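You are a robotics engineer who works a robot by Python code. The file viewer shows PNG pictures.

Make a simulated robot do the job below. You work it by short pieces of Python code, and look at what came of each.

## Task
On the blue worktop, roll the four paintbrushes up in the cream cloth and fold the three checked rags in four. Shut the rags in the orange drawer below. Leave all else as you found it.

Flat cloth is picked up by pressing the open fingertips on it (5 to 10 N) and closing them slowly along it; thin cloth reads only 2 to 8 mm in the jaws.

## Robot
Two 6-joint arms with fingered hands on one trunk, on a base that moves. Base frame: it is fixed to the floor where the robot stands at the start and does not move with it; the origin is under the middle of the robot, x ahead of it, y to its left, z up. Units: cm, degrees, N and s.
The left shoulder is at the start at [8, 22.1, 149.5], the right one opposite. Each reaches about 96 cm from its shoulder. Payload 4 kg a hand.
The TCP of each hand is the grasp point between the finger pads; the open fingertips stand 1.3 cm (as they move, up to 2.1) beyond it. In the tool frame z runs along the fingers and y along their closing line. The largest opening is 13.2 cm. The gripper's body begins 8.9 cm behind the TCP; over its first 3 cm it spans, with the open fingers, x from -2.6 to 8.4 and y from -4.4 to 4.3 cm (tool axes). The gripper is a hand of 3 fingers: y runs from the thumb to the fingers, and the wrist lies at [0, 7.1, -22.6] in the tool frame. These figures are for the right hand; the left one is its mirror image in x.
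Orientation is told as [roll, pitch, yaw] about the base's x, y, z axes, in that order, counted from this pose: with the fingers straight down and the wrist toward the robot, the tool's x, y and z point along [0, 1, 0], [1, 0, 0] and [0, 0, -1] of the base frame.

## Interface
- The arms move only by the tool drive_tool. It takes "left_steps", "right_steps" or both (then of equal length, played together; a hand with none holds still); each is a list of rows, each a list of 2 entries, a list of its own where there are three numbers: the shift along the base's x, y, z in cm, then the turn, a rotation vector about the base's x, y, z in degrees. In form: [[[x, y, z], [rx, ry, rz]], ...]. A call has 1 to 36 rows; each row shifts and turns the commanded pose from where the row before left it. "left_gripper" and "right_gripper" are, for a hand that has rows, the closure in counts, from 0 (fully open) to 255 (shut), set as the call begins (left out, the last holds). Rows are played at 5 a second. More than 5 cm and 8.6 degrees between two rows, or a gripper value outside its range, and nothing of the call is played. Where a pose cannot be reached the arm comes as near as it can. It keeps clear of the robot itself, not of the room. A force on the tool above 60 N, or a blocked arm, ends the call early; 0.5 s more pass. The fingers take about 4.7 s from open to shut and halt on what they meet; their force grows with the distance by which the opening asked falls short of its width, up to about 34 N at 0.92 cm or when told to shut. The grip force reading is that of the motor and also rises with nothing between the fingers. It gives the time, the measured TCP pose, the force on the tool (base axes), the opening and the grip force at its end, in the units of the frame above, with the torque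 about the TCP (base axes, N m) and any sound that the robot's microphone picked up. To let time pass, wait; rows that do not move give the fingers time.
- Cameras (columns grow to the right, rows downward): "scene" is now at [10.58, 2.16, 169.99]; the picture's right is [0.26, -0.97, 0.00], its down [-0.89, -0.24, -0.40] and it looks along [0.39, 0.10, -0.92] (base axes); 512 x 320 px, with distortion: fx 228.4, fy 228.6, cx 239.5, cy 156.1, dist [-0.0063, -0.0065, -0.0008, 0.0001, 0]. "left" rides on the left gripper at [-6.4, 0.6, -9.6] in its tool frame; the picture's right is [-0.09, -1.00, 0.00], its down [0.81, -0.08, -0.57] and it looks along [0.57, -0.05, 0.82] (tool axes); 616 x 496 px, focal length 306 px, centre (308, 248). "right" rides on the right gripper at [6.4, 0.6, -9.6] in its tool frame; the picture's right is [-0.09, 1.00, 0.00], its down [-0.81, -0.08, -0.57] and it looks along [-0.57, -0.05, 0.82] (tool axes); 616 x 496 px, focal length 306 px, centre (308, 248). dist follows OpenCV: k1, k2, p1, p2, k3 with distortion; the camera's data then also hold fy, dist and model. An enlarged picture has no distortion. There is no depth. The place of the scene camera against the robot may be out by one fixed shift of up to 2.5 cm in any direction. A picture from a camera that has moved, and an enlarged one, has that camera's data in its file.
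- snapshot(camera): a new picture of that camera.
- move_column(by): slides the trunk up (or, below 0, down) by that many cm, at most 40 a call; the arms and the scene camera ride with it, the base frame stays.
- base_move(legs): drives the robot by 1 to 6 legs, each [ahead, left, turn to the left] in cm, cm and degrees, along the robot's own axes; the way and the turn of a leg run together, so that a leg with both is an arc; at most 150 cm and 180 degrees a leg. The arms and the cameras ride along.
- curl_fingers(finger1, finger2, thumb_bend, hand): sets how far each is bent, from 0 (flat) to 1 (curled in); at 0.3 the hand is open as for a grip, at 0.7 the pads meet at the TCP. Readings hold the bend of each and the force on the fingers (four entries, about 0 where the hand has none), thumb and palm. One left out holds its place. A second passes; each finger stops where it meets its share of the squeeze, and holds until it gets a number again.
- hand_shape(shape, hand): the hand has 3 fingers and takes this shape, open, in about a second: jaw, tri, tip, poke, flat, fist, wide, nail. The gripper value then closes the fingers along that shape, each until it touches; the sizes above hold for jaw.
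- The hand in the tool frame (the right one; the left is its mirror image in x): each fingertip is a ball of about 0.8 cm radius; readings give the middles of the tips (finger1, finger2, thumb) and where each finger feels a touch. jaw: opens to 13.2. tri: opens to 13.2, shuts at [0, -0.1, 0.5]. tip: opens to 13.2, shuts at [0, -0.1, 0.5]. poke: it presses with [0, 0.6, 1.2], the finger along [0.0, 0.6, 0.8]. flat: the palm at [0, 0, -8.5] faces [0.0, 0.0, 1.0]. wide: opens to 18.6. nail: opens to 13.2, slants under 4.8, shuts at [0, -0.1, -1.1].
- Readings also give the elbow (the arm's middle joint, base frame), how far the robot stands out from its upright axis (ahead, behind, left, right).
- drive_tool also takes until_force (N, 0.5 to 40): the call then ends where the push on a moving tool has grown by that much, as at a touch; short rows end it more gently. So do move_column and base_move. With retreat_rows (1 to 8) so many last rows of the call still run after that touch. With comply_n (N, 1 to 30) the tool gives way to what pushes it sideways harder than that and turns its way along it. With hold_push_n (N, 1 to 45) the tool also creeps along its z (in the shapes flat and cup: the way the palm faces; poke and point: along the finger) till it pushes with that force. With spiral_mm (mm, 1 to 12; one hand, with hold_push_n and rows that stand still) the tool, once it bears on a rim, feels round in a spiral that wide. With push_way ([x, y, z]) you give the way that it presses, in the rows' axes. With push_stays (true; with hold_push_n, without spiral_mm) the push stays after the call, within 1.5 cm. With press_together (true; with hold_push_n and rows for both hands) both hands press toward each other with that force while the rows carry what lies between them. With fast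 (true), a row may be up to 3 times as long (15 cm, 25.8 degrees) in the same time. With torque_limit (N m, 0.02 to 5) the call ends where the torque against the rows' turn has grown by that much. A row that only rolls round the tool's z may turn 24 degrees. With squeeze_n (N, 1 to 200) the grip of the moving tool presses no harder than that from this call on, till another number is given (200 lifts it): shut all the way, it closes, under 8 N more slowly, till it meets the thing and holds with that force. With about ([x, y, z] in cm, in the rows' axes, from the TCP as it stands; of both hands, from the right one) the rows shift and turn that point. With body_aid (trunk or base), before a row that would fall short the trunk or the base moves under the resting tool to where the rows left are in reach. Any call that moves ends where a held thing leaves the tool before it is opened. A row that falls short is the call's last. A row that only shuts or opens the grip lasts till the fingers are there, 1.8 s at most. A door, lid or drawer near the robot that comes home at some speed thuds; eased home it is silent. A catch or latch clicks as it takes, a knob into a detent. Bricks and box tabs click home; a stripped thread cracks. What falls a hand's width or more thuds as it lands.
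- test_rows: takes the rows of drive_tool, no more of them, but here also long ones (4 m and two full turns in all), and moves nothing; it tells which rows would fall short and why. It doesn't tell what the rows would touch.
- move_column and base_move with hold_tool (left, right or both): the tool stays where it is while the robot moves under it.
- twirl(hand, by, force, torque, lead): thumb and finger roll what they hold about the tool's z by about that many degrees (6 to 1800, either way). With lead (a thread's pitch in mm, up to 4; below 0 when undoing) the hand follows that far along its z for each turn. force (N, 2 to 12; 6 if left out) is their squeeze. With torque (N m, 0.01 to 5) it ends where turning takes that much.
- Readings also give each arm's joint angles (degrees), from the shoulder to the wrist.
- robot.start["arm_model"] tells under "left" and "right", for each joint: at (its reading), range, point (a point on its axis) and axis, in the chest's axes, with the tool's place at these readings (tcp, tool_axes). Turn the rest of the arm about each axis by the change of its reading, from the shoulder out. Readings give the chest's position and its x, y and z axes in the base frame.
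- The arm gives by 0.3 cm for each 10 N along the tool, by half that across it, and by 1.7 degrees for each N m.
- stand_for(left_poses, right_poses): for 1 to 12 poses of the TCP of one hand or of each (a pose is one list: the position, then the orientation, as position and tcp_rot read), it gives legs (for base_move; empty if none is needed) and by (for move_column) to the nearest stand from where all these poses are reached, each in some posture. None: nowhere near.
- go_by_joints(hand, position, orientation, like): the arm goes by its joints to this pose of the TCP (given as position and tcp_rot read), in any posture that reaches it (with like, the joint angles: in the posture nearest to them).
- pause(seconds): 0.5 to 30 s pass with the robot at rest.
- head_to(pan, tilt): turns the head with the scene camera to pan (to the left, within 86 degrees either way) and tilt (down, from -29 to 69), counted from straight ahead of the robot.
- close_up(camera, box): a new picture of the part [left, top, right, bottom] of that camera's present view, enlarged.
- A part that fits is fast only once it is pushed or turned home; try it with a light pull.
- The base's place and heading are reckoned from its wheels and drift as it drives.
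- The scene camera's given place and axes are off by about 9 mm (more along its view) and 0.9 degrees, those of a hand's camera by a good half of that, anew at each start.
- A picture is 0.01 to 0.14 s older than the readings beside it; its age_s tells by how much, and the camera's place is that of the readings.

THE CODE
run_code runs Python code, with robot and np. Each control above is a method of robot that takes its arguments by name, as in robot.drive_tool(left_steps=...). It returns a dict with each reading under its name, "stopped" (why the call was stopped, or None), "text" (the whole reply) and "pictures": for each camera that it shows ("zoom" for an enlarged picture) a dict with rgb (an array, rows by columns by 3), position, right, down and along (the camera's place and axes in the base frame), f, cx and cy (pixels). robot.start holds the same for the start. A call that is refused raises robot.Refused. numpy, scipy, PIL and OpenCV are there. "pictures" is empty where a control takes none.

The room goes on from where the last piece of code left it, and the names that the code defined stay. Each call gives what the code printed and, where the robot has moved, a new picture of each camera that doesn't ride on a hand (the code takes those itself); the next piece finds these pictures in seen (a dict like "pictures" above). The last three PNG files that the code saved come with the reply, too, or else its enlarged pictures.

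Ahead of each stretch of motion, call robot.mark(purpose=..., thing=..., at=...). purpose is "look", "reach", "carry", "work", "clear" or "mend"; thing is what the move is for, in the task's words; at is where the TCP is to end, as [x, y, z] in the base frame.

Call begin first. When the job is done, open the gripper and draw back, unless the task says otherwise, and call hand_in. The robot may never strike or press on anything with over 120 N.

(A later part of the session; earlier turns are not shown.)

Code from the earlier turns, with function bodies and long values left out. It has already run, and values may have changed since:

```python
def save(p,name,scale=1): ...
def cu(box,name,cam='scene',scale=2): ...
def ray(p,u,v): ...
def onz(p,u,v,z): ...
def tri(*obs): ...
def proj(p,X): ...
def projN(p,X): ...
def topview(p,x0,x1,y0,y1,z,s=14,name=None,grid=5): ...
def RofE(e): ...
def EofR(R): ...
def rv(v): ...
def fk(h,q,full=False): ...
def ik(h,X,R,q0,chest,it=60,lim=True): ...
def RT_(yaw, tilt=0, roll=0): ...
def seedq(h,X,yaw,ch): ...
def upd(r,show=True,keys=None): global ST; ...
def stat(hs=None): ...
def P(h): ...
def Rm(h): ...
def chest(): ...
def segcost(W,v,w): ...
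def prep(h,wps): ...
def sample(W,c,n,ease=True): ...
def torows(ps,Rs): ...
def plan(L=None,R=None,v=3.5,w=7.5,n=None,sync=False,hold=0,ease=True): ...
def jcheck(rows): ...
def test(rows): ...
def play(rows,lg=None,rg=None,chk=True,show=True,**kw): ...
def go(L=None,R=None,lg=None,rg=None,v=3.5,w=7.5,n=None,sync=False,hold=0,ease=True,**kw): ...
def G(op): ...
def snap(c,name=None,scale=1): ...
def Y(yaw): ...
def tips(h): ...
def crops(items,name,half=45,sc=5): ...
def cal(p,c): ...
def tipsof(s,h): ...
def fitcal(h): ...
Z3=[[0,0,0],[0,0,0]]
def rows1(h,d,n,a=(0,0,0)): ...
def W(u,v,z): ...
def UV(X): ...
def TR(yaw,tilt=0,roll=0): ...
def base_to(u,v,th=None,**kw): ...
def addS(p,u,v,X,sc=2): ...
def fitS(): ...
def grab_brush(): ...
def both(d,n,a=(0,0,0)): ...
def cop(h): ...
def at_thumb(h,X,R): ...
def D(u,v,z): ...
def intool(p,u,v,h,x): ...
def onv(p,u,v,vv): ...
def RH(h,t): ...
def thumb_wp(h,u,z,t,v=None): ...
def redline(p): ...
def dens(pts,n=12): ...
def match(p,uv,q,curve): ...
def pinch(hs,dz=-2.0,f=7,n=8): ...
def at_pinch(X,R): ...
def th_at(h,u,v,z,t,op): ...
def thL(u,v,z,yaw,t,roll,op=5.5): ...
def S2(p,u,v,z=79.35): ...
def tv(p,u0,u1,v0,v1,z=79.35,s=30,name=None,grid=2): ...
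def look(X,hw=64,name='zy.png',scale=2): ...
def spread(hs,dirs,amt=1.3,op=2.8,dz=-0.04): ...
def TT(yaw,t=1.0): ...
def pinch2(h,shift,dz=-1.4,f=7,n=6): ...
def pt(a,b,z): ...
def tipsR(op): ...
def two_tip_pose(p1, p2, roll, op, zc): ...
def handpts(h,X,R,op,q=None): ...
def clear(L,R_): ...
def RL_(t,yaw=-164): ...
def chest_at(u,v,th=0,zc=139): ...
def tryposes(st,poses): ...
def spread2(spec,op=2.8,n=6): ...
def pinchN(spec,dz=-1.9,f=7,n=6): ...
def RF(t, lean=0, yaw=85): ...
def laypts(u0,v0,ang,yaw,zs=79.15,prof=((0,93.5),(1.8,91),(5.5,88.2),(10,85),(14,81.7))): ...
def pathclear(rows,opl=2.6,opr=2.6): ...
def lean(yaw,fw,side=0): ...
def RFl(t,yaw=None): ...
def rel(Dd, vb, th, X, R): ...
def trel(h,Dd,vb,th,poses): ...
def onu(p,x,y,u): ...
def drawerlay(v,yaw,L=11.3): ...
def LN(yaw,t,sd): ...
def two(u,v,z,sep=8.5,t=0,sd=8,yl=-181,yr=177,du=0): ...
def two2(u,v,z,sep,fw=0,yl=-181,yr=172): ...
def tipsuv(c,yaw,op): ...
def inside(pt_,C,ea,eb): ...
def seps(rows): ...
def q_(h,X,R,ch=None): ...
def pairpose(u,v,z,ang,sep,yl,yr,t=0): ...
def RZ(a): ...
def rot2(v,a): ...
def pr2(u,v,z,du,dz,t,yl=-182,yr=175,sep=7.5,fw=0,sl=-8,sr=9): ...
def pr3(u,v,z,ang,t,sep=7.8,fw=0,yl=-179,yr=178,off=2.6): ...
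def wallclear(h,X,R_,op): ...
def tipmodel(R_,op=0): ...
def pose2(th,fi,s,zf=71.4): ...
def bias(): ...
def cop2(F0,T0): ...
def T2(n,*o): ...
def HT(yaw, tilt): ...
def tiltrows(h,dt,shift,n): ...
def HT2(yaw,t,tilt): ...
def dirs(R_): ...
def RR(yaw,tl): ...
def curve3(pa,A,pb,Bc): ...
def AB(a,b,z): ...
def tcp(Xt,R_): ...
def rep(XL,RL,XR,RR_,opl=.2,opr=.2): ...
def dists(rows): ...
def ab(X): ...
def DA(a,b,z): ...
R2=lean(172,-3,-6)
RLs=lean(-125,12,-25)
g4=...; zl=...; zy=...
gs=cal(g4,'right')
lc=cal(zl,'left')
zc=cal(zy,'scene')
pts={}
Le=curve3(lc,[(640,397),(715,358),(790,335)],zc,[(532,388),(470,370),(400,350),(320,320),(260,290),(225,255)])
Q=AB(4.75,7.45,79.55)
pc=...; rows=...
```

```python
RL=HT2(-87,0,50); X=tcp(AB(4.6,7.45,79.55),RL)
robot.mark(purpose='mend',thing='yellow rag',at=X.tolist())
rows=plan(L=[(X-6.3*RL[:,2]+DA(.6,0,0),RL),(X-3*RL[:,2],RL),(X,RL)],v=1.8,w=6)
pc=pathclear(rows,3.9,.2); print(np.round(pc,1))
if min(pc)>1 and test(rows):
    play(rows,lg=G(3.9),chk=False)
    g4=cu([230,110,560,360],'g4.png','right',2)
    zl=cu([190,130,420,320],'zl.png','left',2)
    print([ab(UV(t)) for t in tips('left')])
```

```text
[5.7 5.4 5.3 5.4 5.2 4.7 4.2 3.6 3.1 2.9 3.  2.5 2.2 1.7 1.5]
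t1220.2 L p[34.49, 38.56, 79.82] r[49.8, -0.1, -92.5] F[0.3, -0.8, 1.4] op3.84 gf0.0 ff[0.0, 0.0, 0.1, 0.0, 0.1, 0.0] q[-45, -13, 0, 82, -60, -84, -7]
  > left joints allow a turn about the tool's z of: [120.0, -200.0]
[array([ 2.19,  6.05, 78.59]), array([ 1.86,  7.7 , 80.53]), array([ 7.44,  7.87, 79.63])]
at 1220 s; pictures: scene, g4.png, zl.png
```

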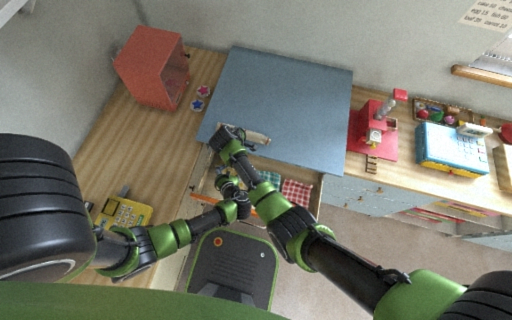

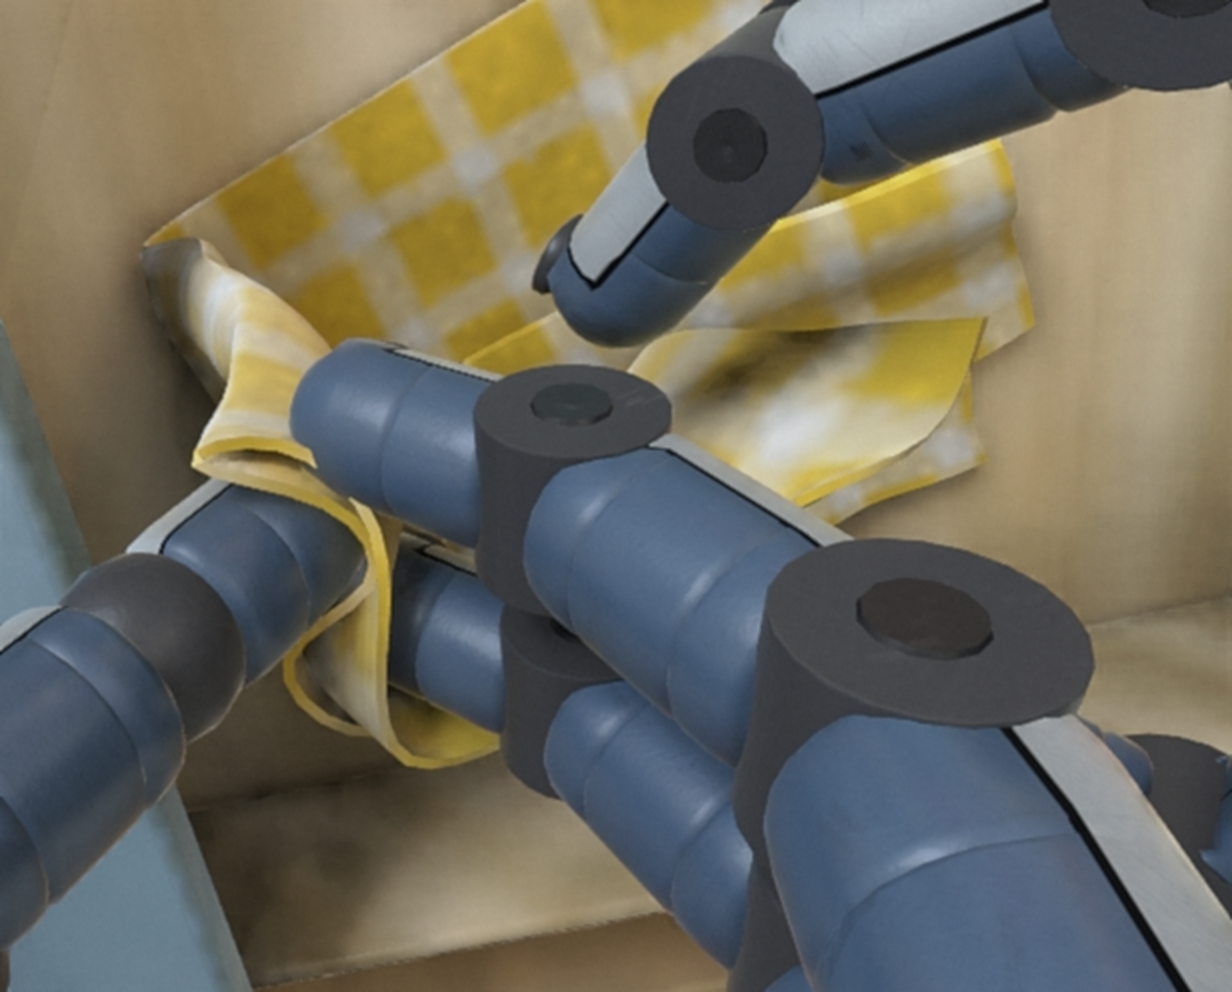

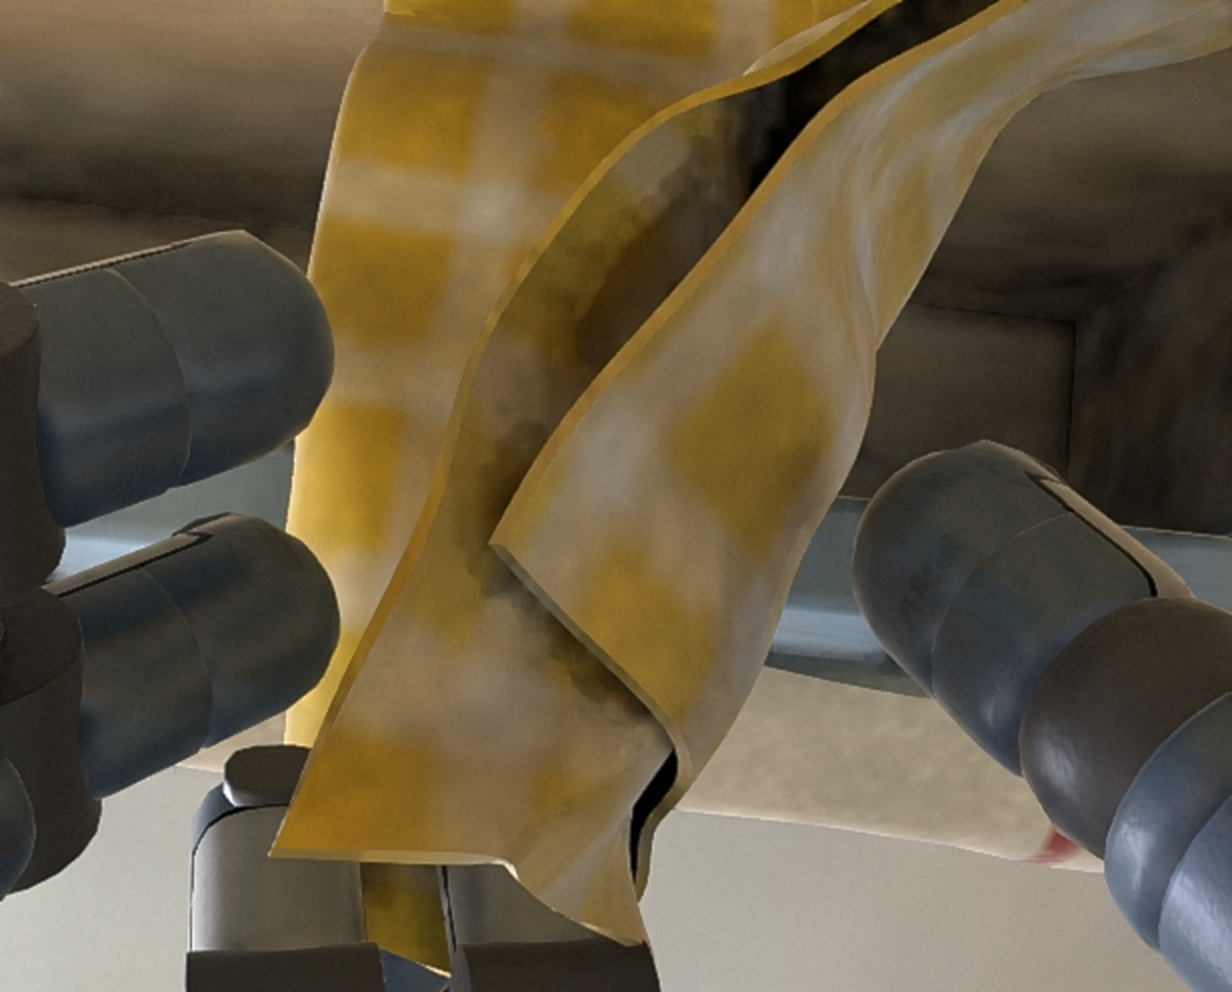

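```python
play({'left':[Z3]*7},lg=255,squeeze_n=7,chk=False,show=False)
play({'left':[Z3]*2},lg=255,squeeze_n=18,chk=False)
zl=cu([190,130,420,320],'zl.png','left',1.5)
print([ab(UV(t)) for t in tips('left')],[ab(UV(t)) for t in tips('right')])
print('targets')
for lo in ((-165,0,-25),(-155,10,-28),(-145,10,-28)):
  for ro in ((180,0,3),(185,5,8)):
    RL=lean(*lo);R2=lean(*ro); print(lo,ro,end=' '); rep(tcp(AB(10.6,12,82.2),RL),RL,tcp(AB(1.5,11.8,82.2),R2),R2)
for lo in ((-165,22,-20),(-155,22,-20),(-145,22,-20)):
  for ro in ((185,25,5),(190,25,0)):
    RL=lean(*lo);R2=lean(*ro); print(lo,ro,end=' '); rep(tcp(AB(10.4,2.5,73.8),RL),RL,tcp(AB(1.2,2,73.6),R2),R2,2,2)
```

```text
> left joints allow a turn about the tool's z of: [120.0, -200.0]
t1224.2 L p[34.49, 38.54, 79.84] r[49.8, -0.1, -92.5] F[0.5, -0.8, 1.4] op0.0 gf17.9 ff[0.1, 0.1, 0.0, 0.1, 0.1, 0.0] q[-45, -13, 0, 82, -60, -84, -7]
  > left joints allow a turn about the tool's z of: [120.0, -200.0]
[array([ 4.31,  6.52, 78.5 ]), array([ 3.81,  8.24, 80.32]), array([ 5.14,  7.51, 79.55])] [array([ 1.16, 10.53, 82.29]), array([ 3.47, 11.31, 82.06]), array([ 1.92, 11.99, 82.22])]
targets
(-165, 0, -25) (180, 0, 3) gap 4.9 (0, 6) d 9.1 lowR 83.5 L [14.6, 14.7, 5.0, 4.4] [   9.   -9.    0.   94.   21.  -50. -174.] R [16.8, 16.9, 11.7, 2.9] [ -43.   13.    0.   72.  -30.  -55. -125.]
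(-165, 0, -25) (185, 5, 8) gap 5.1 (0, 5) d 9.1 lowR 83.2 L [14.6, 14.7, 5.0, 4.4] [   9.   -9.    0.   94.   21.  -50. -174.] R [16.2, 16.4, 11.8, 2.9] [ -42.    8.    0.   77.  -29.  -46. -127.]
(-155, 10, -28) (180, 0, 3) gap 4.9 (0, 6) d 9.1 lowR 83.5 L [13.7, 13.8, 4.9, 4.5] [  10.  -13.    0.   96.   22.  -40. -168.] R [16.8, 16.9, 11.7, 2.9] [ -43.   13.    0.   72.  -30.  -55. -125.]
(-155, 10, -28) (185, 5, 8) gap 5.1 (0, 5) d 9.1 lowR 83.2 L [13.7, 13.8, 4.9, 4.5] [  10.  -13.    0.   96.   22.  -40. -168.] R [16.2, 16.4, 11.8, 2.9] [ -42.    8.    0.   77.  -29.  -46. -127.]
(-145, 10, -28) (180, 0, 3) gap 4.8 (1, 6) d 9.1 lowR 83.5 L [14.0, 14.0, 5.1, 4.5] [   8.  -13.    0.   97.   11.  -43. -151.] R [16.8, 16.9, 11.7, 2.9] [ -43.   13.    0.   72.  -30.  -55. -125.]
(-145, 10, -28) (185, 5, 8) gap 5.0 (0, 5) d 9.1 lowR 83.2 L [14.0, 14.0, 5.1, 4.5] [   8.  -13.    0.   97.   11.  -43. -151.] R [16.2, 16.4, 11.8, 2.9] [ -42.    8.    0.   77.  -29.  -46. -127.]
(-165, 22, -20) (185, 25, 5) gap 5.0 (0, 6) d 9.2 lowR 73.2 L [-0.0, 0.9, 1.6, 10.4] [  2. -26.   0.  85. -82.   8. -75.] R [1.7, 2.3, 13.4, 9.1] [-61.  -3.   0.  66. -80. -47. -72.]
(-165, 22, -20) (190, 25, 0) gap 5.1 (0, 6) d 9.2 lowR 73.2 L [-0.0, 0.9, 1.6, 10.4] [  2. -26.   0.  85. -82.   8. -75.] R [1.6, 2.3, 13.5, 9.1] [-62.  -1.   0.  64. -79. -49. -80.]
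(-155, 22, -20) (185, 25, 5) gap 4.8 (1, 7) d 9.2 lowR 73.2 L [-0.1, 0.8, 1.2, 10.6] [  -2.  -26.    0.   87.  -33.   -3. -114.] R [1.7, 2.3, 13.4, 9.1] [-61.  -3.   0.  66. -80. -47. -72.]
(-155, 22, -20) (190, 25, 0) gap 4.4 (25, 25) d 9.2 lowR 73.2 L [-0.1, 0.8, 1.2, 10.6] [  -2.  -26.    0.   87.  -33.   -3. -114.] R [1.6, 2.3, 13.5, 9.1] [-62.  -1.   0.  64. -79. -49. -80.]
(-145, 22, -20) (185, 25, 5) gap 4.4 (1, 7) d 9.2 lowR 73.2 L [0.1, 0.3, 0.9, 10.9] [ -6. -26.   0.  88. -50. -13. -87.] R [1.7, 2.3, 13.4, 9.1] [-61.  -3.   0.  66. -80. -47. -72.]
(-145, 22, -20) (190, 25, 0) gap 3.4 (25, 25) d 9.2 lowR 73.2 L [0.1, 0.3, 0.9, 10.9] [ -6. -26.   0.  88. -50. -13. -87.] R [1.6, 2.3, 13.5, 9.1] [-62.  -1.   0.  64. -79. -49. -80.]
at 1224 s; pictures: scene, zl.png
```

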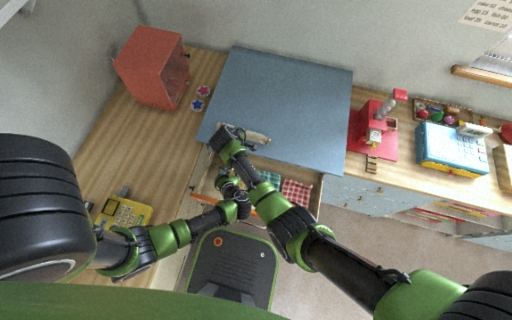

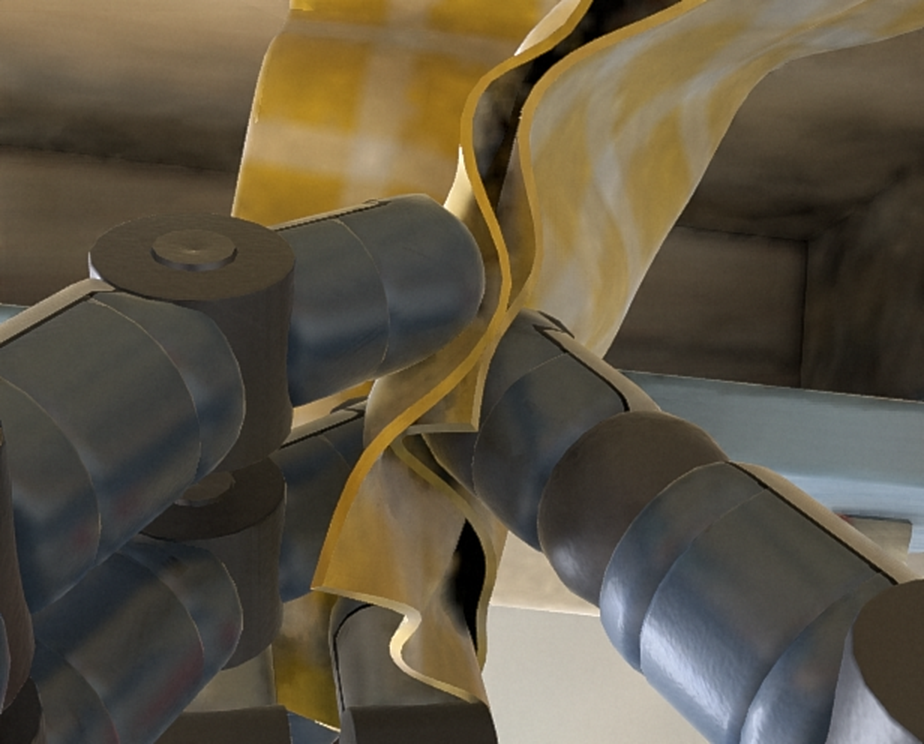

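```python
robot.mark(purpose='mend',thing='yellow rag',at=AB(10.2,12,81.8).tolist())
Rl0=Rm('left'); Rl1=lean(-148,0,-24); R2=lean(183,0,2)
from scipy.spatial.transform import Rotation as Rot_
def sl(A,B,f): return rv(np.degrees(Rot_.from_matrix(B@A.T).as_rotvec())*f)@A
Lw=[((7.2,7.9,80.1),.35),((9.2,9.6,80.9),.7),((10.2,12.0,81.3),1)]
rows=plan(L=[(tcp(AB(*x),sl(Rl0,Rl1,f)),sl(Rl0,Rl1,f)) for x,f in Lw],R=[(tcp(AB(1.6,12.0,82.0),R2),R2)],v=1.2,w=5)
pc=pathclear(rows,.2,.2); print(np.round(pc,1),dists(rows)); jcheck(rows)
if min(pc)>1 and test(rows):
    play(rows,chk=False,until_force=7)
    g4=snap('right','g4.png',1.6)
    zl=snap('left','zl.png',1.6)
    zy=look(W(-9,15,77),32,'zy.png')
```

```text
[1.8 1.8 1.9 2.  2.1 2.1 2.1 2.2 2.1 2.1 2.3 2.5 2.7 3.1 3.5 3.9 4.1] [5.4, 5.6, 5.8, 6.1, 6.4, 6.7, 6.9, 7.1, 7.3, 7.5, 7.7, 7.9, 8.1, 8.2, 8.4, 8.6, 8.6]
  jc left 17 min [ -44.  -22.    0.   83.  -61.  -82. -146.] max [  5.  -8.   0.  99.   3. -41.  -9.] minabsJ6 41.0 err 0.0
  jc right 17 min [ -47.   13.    0.   62.  -37.  -66. -128.] max [ -43.   20.    0.   71.  -29.  -54. -118.] minabsJ6 54.0 err 0.0
t1228.2 L p[38.55, 44.92, 81.73] r[20.8, -12.4, -155.8] F[0.5, -5.3, 1.9] op0.0 gf17.9 ff[0.0, 0.0, 0.0, 0.0, 0.1, 0.1] q[4, -8, 0, 94, 3, -53, -146]
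t1228.2 R p[40.04, 36.43, 82.57] r[-1.9, -0.2, 177.3] F[-1.2, 3.3, -1.3] op0.0 gf17.9 ff[0.0, 0.0, 0.0, 0.0, 0.0, 0.0] q[-43, 13, 0, 71, -29, -55, -128]
  > left joints allow a turn about the tool's z of: [10.0, -110.0]
  > right joints allow a turn about the tool's z of: [130.0, -30.0]
at 1228 s; pictures: scene, g4.png, zl.png, zy.png
```

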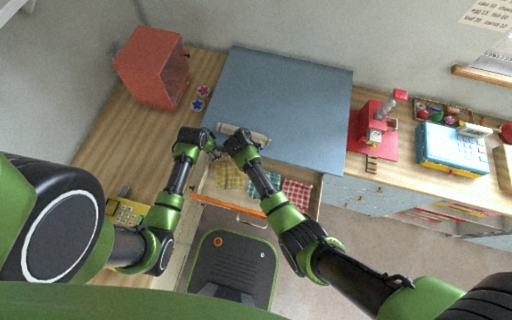

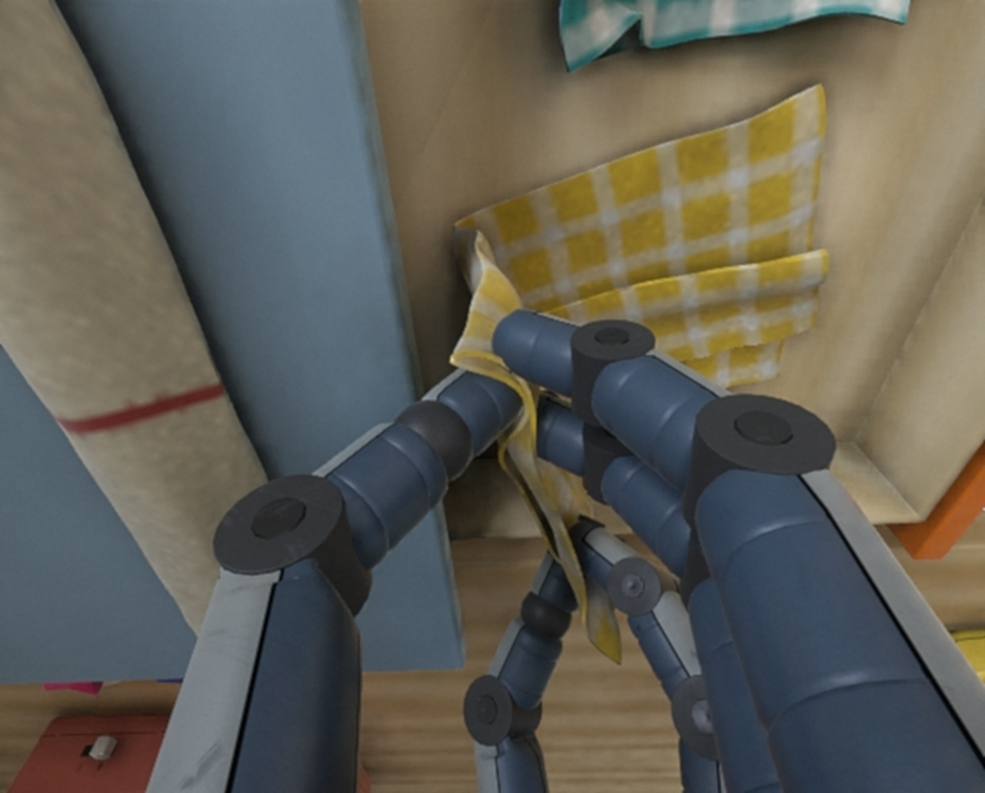

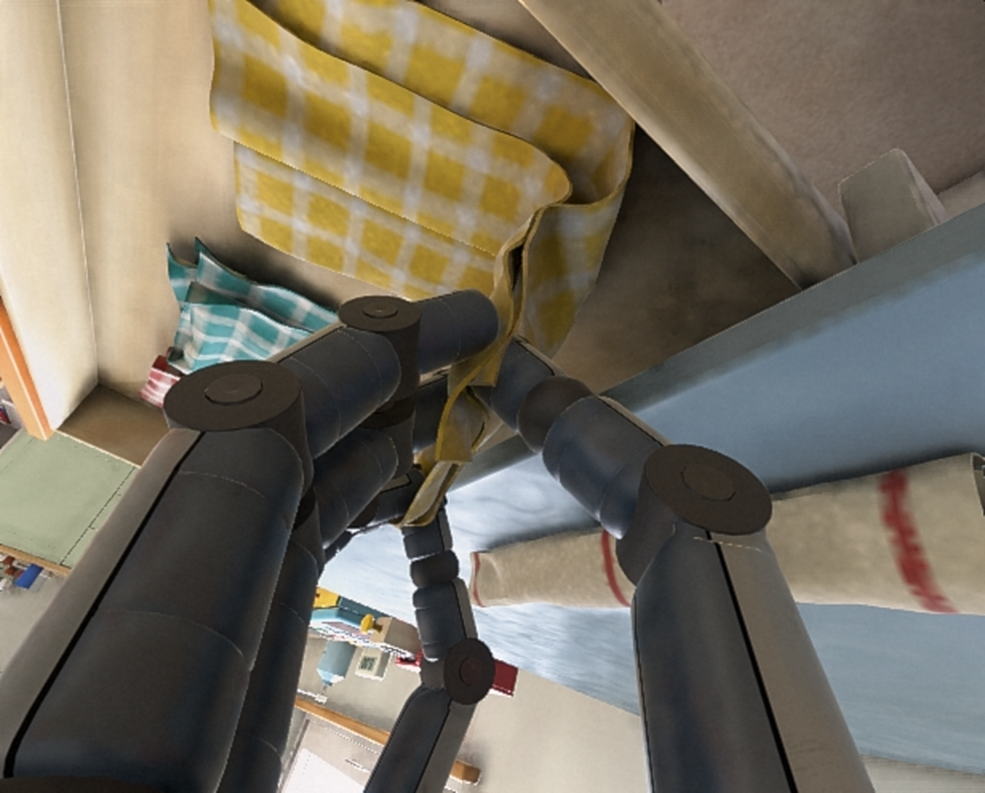

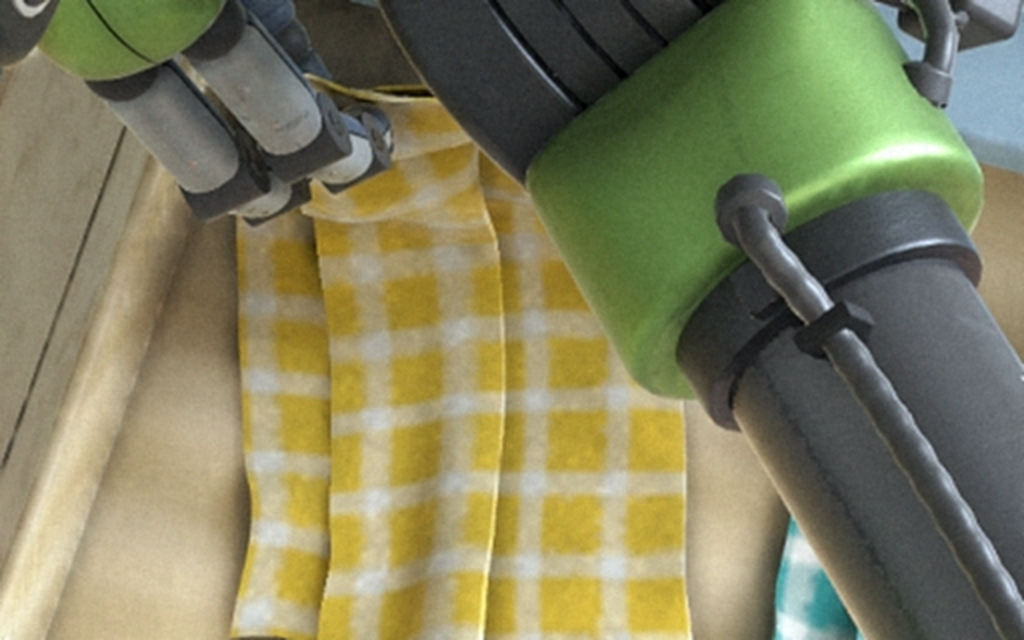

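```python
gs=cal(g4,'right'); zc=cal(zy,'scene')
print('E',ab(UV(onz(gs,822/1.6,86/1.6,71.75))),'B',ab(UV(onz(gs,810/1.6,330/1.6,71.65))),'A',ab(UV(onz(gs,777/1.6,378/1.6,71.6))))
robot.mark(purpose='mend',thing='yellow rag',at=AB(9.85,3.1,74.2).tolist())
Rl0=Rm('left'); Rr0=Rm('right'); Rl1=lean(-150,7,-18); Rr1=lean(188,18,0)
Lw=[((10.0,9.5,80.4),.2),((9.9,6.8,78.7),.5),((9.85,4.6,76.3),.8),((9.85,3.1,74.0),1)]
Rw=[((1.6,9.3,81.0),.2),((1.55,6.3,79.2),.5),((1.5,3.8,76.4),.8),((1.5,2.2,73.7),1)]
rows=plan(L=[(tcp(AB(*x),sl(Rl0,Rl1,f)),sl(Rl0,Rl1,f)) for x,f in Lw],R=[(tcp(AB(*x),sl(Rr0,Rr1,f)),sl(Rr0,Rr1,f)) for x,f in Rw],v=1.0,w=5,sync=True)
pc=pathclear(rows,.2,.2); print(np.round(pc,1),dists(rows)); jcheck(rows)
rep(tcp(AB(*Lw[-1][0]),Rl1),Rl1,tcp(AB(*Rw[-1][0]),Rr1),Rr1,2.4,2.4)
if min(pc)>1 and test(rows):
    play(rows,chk=False,until_force=7)
    g4=snap('right','g4.png',1.6)
    zl=snap('left','zl.png',1.6)
    zy=look(W(-11,15,73),32,'zy.png')
```

```text
E [-0.02  0.26 71.75] B [10.26 -0.12 71.65] A [12.74  1.24 71.6 ]
[3.9 3.8 3.8 3.7 3.5 3.4 3.2 3.1 3.  2.9 2.8 2.8 2.8 2.8 2.8 2.8] [8.4, 8.4, 8.4, 8.4, 8.4, 8.4, 8.4, 8.4, 8.4, 8.4, 8.4, 8.4, 8.4, 8.4, 8.4, 8.4]
  jc left 16 min [  -6.  -21.    0.   90.  -16.  -52. -146.] max [   4.   -8.    0.   96.    3.  -30. -127.] minabsJ6 30.0 err 0.0
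  jc right 16 min [ -59.   -0.    0.   67.  -67.  -54. -128.] max [-43.  13.   0.  77. -29. -47. -90.] minabsJ6 47.0 err 0.0
gap 2.8 (25, 25) d 8.4 lowR 73.8 L [2.1, 2.5, 2.0, 8.6] [  -6.  -21.    0.   90.  -16.  -30. -127.] R [2.0, 2.9, 13.0, 8.0] [-59.  -0.   0.  67. -67. -47. -90.]
t1234.3 L p[29.66, 43.15, 74.49] r[19.0, -2.8, -157.0] F[0.7, -2.5, 1.6] op0.0 gf18.3 ff[0.1, 0.1, 0.0, 0.0, 0.0, 0.1] q[-7, -21, 0, 91, -17, -31, -126]
t1234.3 R p[29.97, 34.61, 74.17] r[2.6, 18.1, -177.1] F[-0.4, 1.8, -0.2] op0.0 gf18.8 ff[0.1, 0.0, 0.0, 0.0, 0.0, 0.0] q[-59, -1, 0, 67, -67, -47, -90]
  > left joints allow a turn about the tool's z of: [10.0, -330.0]
  > right joints allow a turn about the tool's z of: [40.0, -30.0]
at 1234 s; pictures: scene, g4.png, zl.png, zy.png
```

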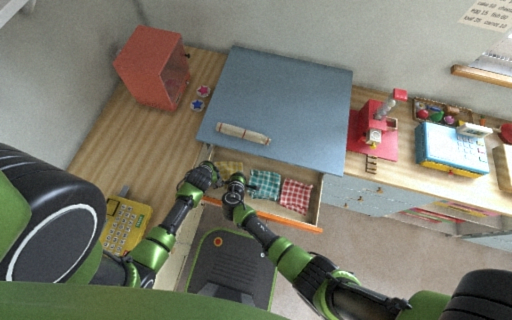

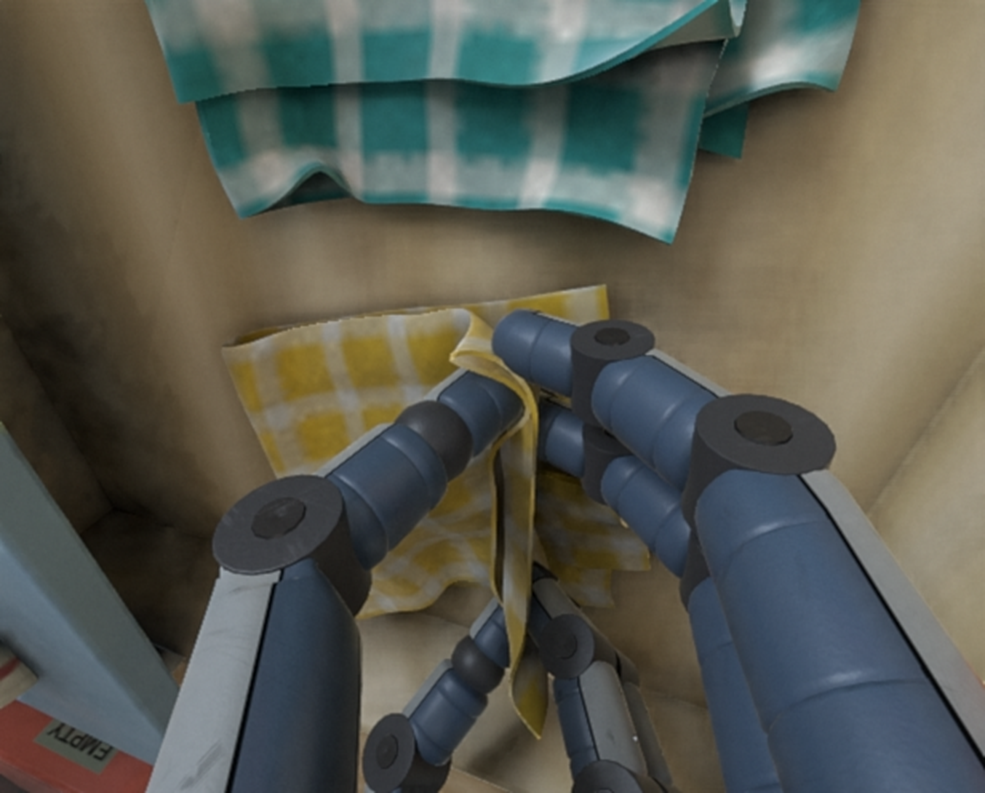

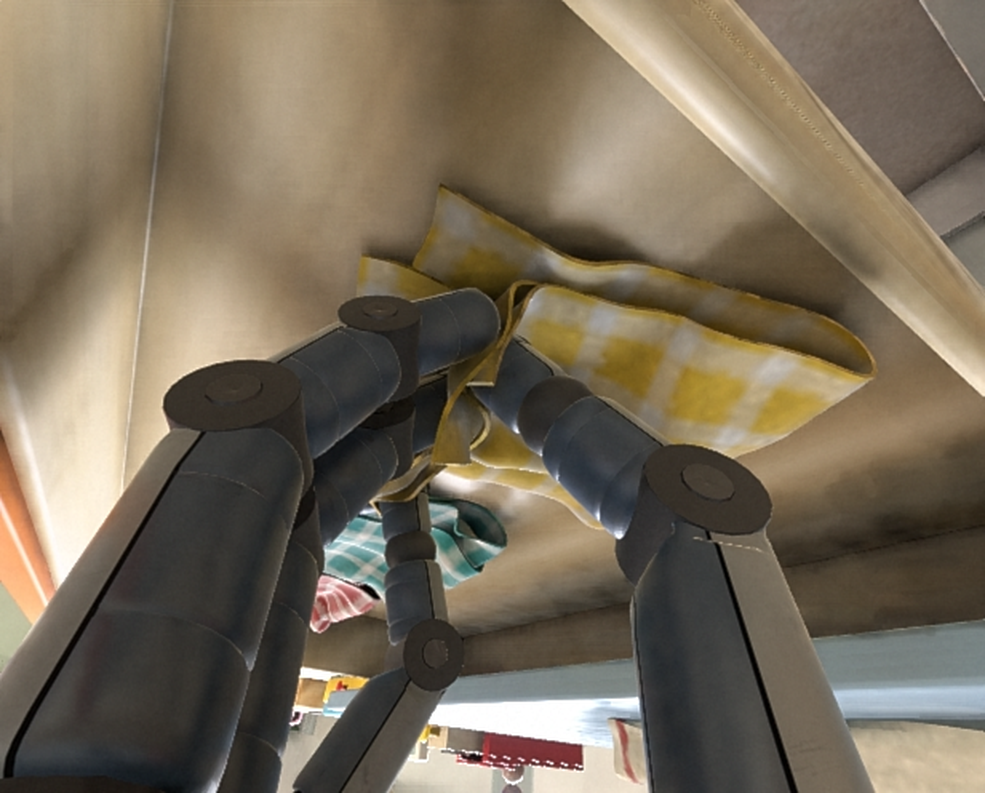

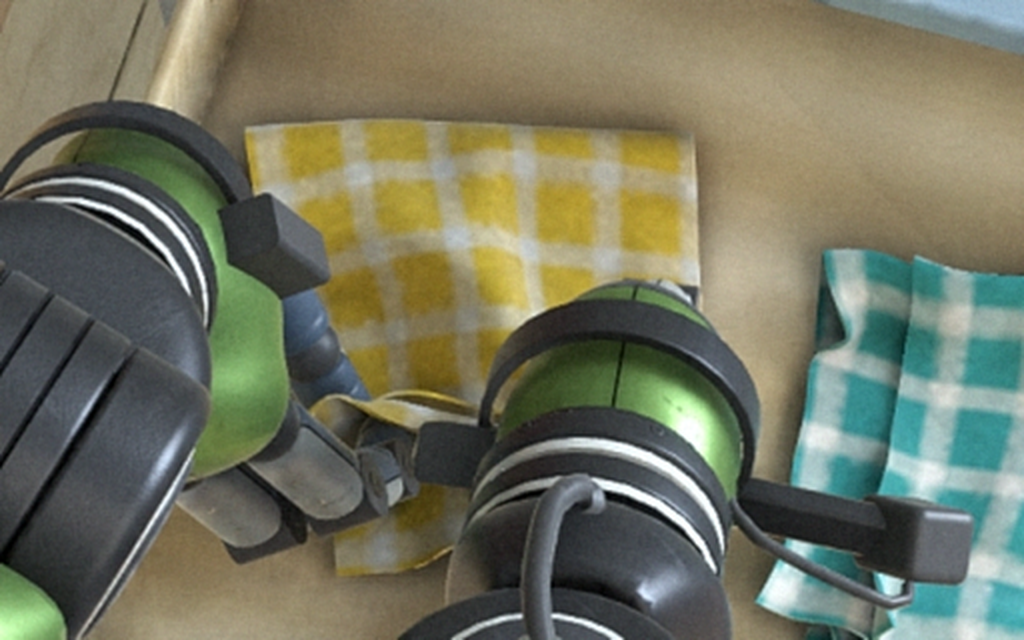

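```python
gs=cal(g4,'right'); lc=cal(zl,'left'); zc=cal(zy,'scene'); k=2/1.6
print(ab(T2('K',(gs,223*k,349*k),(zc,695,135))))
print(ab(T2('S',(lc,875*k,375*k),(zc,245,128))))
print(ab(T2('A',(lc,441*k,185*k),(gs,612*k,606*k))))
print(ab(T2('B',(lc,361*k,257*k),(gs,648*k,570*k))))
print('E',ab(UV(onz(gs,606/1.6,285/1.6,71.75))))
print([ab(UV(t)) for t in tips('left')],[ab(UV(t)) for t in tips('right')])
```

```text
K [-3.12 10.26 72.93] [0.13 0.13]
[ 0.31 12.09 72.93]
S [-6.48 22.45 73.4 ] [0.04 0.04]
[12.95 12.   73.4 ]
A [-17.01  19.26  71.57] [0.02 0.02]
[12.6   1.01 71.57]
B [-17.73  16.43  71.74] [0.03 0.03]
[10.05 -0.42 71.74]
E [-0.18  0.14 71.75]
[array([10.92,  2.26, 73.57]), array([ 8.53,  2.69, 74.25]), array([ 9.98,  3.47, 73.94])] [array([ 0.31,  1.62, 73.56]), array([ 2.76,  1.65, 73.52]), array([ 1.39,  2.7 , 73.99])]
at 1234 s; pictures: none, as the robot has not moved
```

```python
robot.mark(purpose='clear',thing='yellow rag',at=W(-19,22,88).tolist())
XL=P('left');XR=P('right');RL=Rm('left');R2=Rm('right')
d1=DA(0,-.7,.3); d2=DA(0,-1.6,2.6); d3=DA(0,-2,6)
for d in (d1,d2,d3): rep(XL+d,RL,XR+d,R2,3.2,3.2)
rows={h:[Z3]+rows1(h,d1,5)[h]+[Z3] for h in ('left','right')}
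play(rows,lg=G(3.2),rg=G(3.2),chk=False,show=False)
rows=plan(L=[(XL+d2,RL),(XL+d3+DA(.5,0,0),RL),(W(-17,24,88),lean(-150,0,-10))],R=[(XR+d2,R2),(XR+d3-DA(.5,0,0),R2),(W(-19,-2,87),lean(182,12,0))],v=1.6,w=5,sync=True)
print(np.round(pathclear(rows,3.2,3.2),1))
play(rows)
g4=cu([170,200,470,440],'g4.png','right',2)
zl=snap('left','zl.png',1.6)
zy=look(W(-11,15,73),32,'zy.png')
```

```text
gap 2.9 (25, 25) d 8.4 lowR 73.9 L [1.6, 1.7, 2.2, 9.1] [  -7.  -22.    0.   92.  -17.  -31. -126.] R [0.9, 1.8, 13.3, 8.6] [-60.  -1.   0.  69. -67. -48. -90.]
gap 2.9 (25, 25) d 8.4 lowR 76.2 L [1.9, 2.1, 3.6, 10.2] [  -8.  -24.    0.   98.  -17.  -34. -126.] R [1.7, 1.5, 13.6, 9.8] [-61.  -4.   0.  76. -63. -51. -95.]
gap 2.9 (25, 25) d 8.4 lowR 79.6 L [3.9, 4.0, 5.9, 11.5] [  -8.  -27.    0.  105.  -15.  -39. -127.] R [3.7, 3.5, 13.9, 10.9] [ -62.   -6.    0.   84.  -59.  -54. -101.]
  > left joints allow a turn about the tool's z of: [10.0, -320.0]
  > right joints allow a turn about the tool's z of: [40.0, -30.0]
[ 2.8  2.8  3.   3.3  3.8  4.3  5.   6.2  7.6  9.3 11.3 13.6 15.8 16.9]
t1240.0 L p[27.71, 49.99, 88.05] r[8.7, -5.1, -156.2] F[0.1, -0.9, 0.8] op3.28 gf0.0 ff[0.0, 0.0, 0.1, 0.1, 0.0, 0.0] q[3, -27, 0, 120, -10, -59, -148]
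t1240.0 R p[23.2, 24.33, 87.04] r[0.5, 12.2, 176.6] F[0.1, 0.5, -1.1] op3.35 gf0.0 ff[0.0, 0.1, 0.0, 0.1, 0.0, 0.0] q[-54, -23, 0, 112, -46, -61, -115]
  > left joints allow a turn about the tool's z of: [10.0, -80.0]
  > right joints allow a turn about the tool's z of: [80.0, -30.0]
at 1240 s; pictures: scene, g4.png, zl.png, zy.png
```

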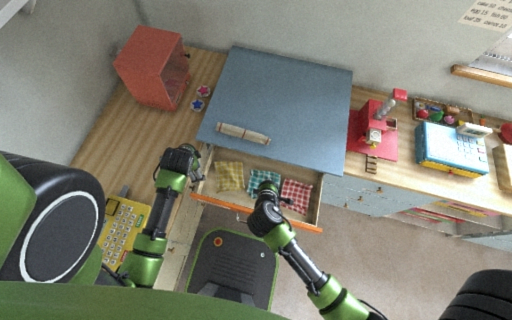

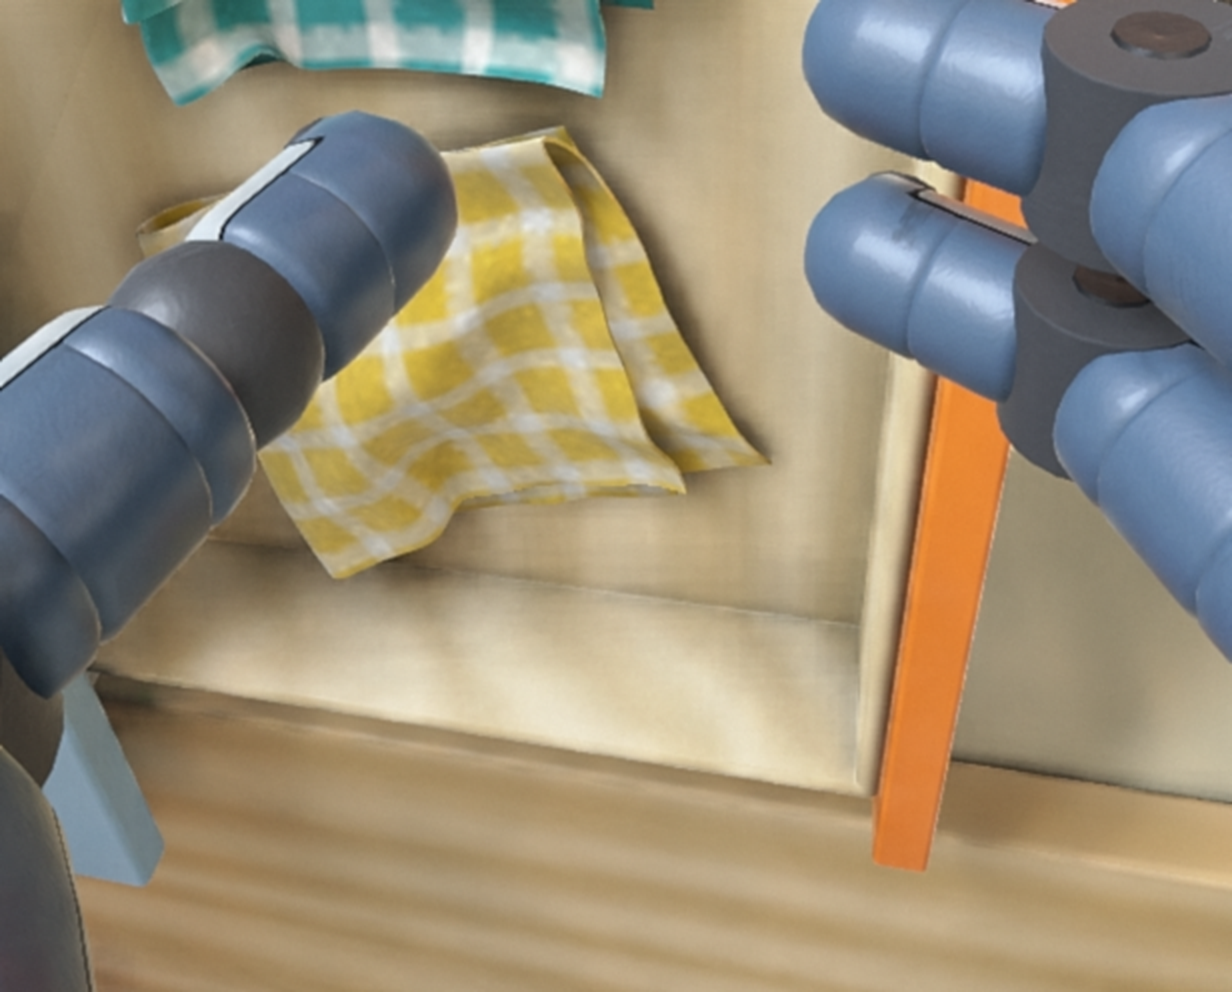

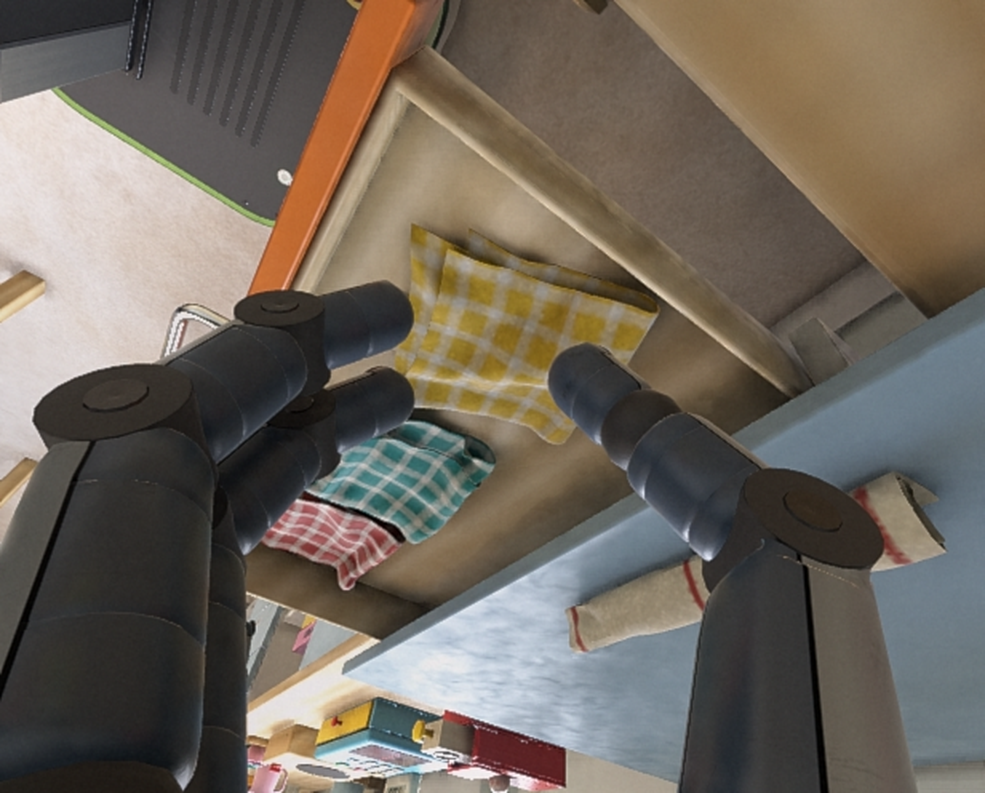

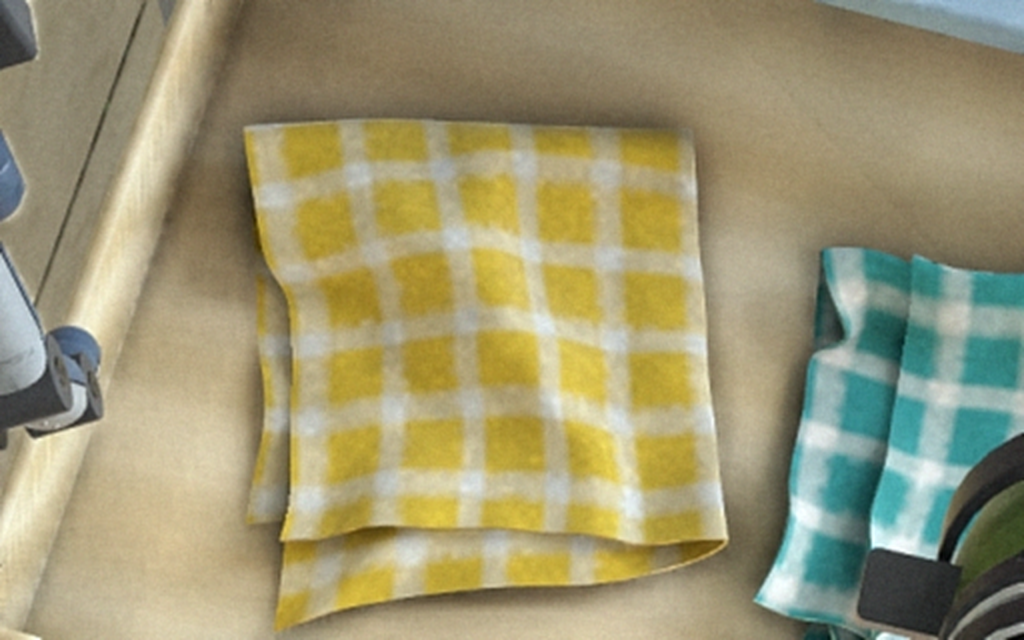

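```python
gc=cal(g4,'right'); lc=cal(zl,'left'); zc=cal(zy,'scene'); k=2/1.6
c={}
c['D']=T2('D',(gc,772,463),(zc,276,631),(lc,412*k,223*k))
c['C']=T2('C',(gc,686,493),(zc,281,541),(lc,447*k,249*k))
c['A']=T2('A',(zc,247,523),(lc,470*k,229*k)); c['B']=UV(AB(10.05,-.42,71.74))
print({a+b:round(float(np.linalg.norm(c[a]-c[b])),1) for a in c for b in c if a<b})
T2('hump',(gc,460,372),(zc,553,410))
s=snap('scene','s.png',2)
z1=look(W(-11,-8,73),48,'z1.png')
z2=look(W(7,12,80),40,'z2.png')
```

```text
D [-19.74  17.5   71.82] [0.02 0.03 0.02]
C [-17.54  17.96  72.85] [0.06 0.03 0.04]
A [-17.07  19.15  71.78] [0. 0.]
{'CD': 2.5, 'AD': 3.1, 'AC': 1.7, 'AB': 2.8, 'BD': 2.3, 'BC': 1.9}
hump [-12.67  11.57  75.56] [0.15 0.15]
at 1240 s; pictures: s.png, z1.png, z2.png
```

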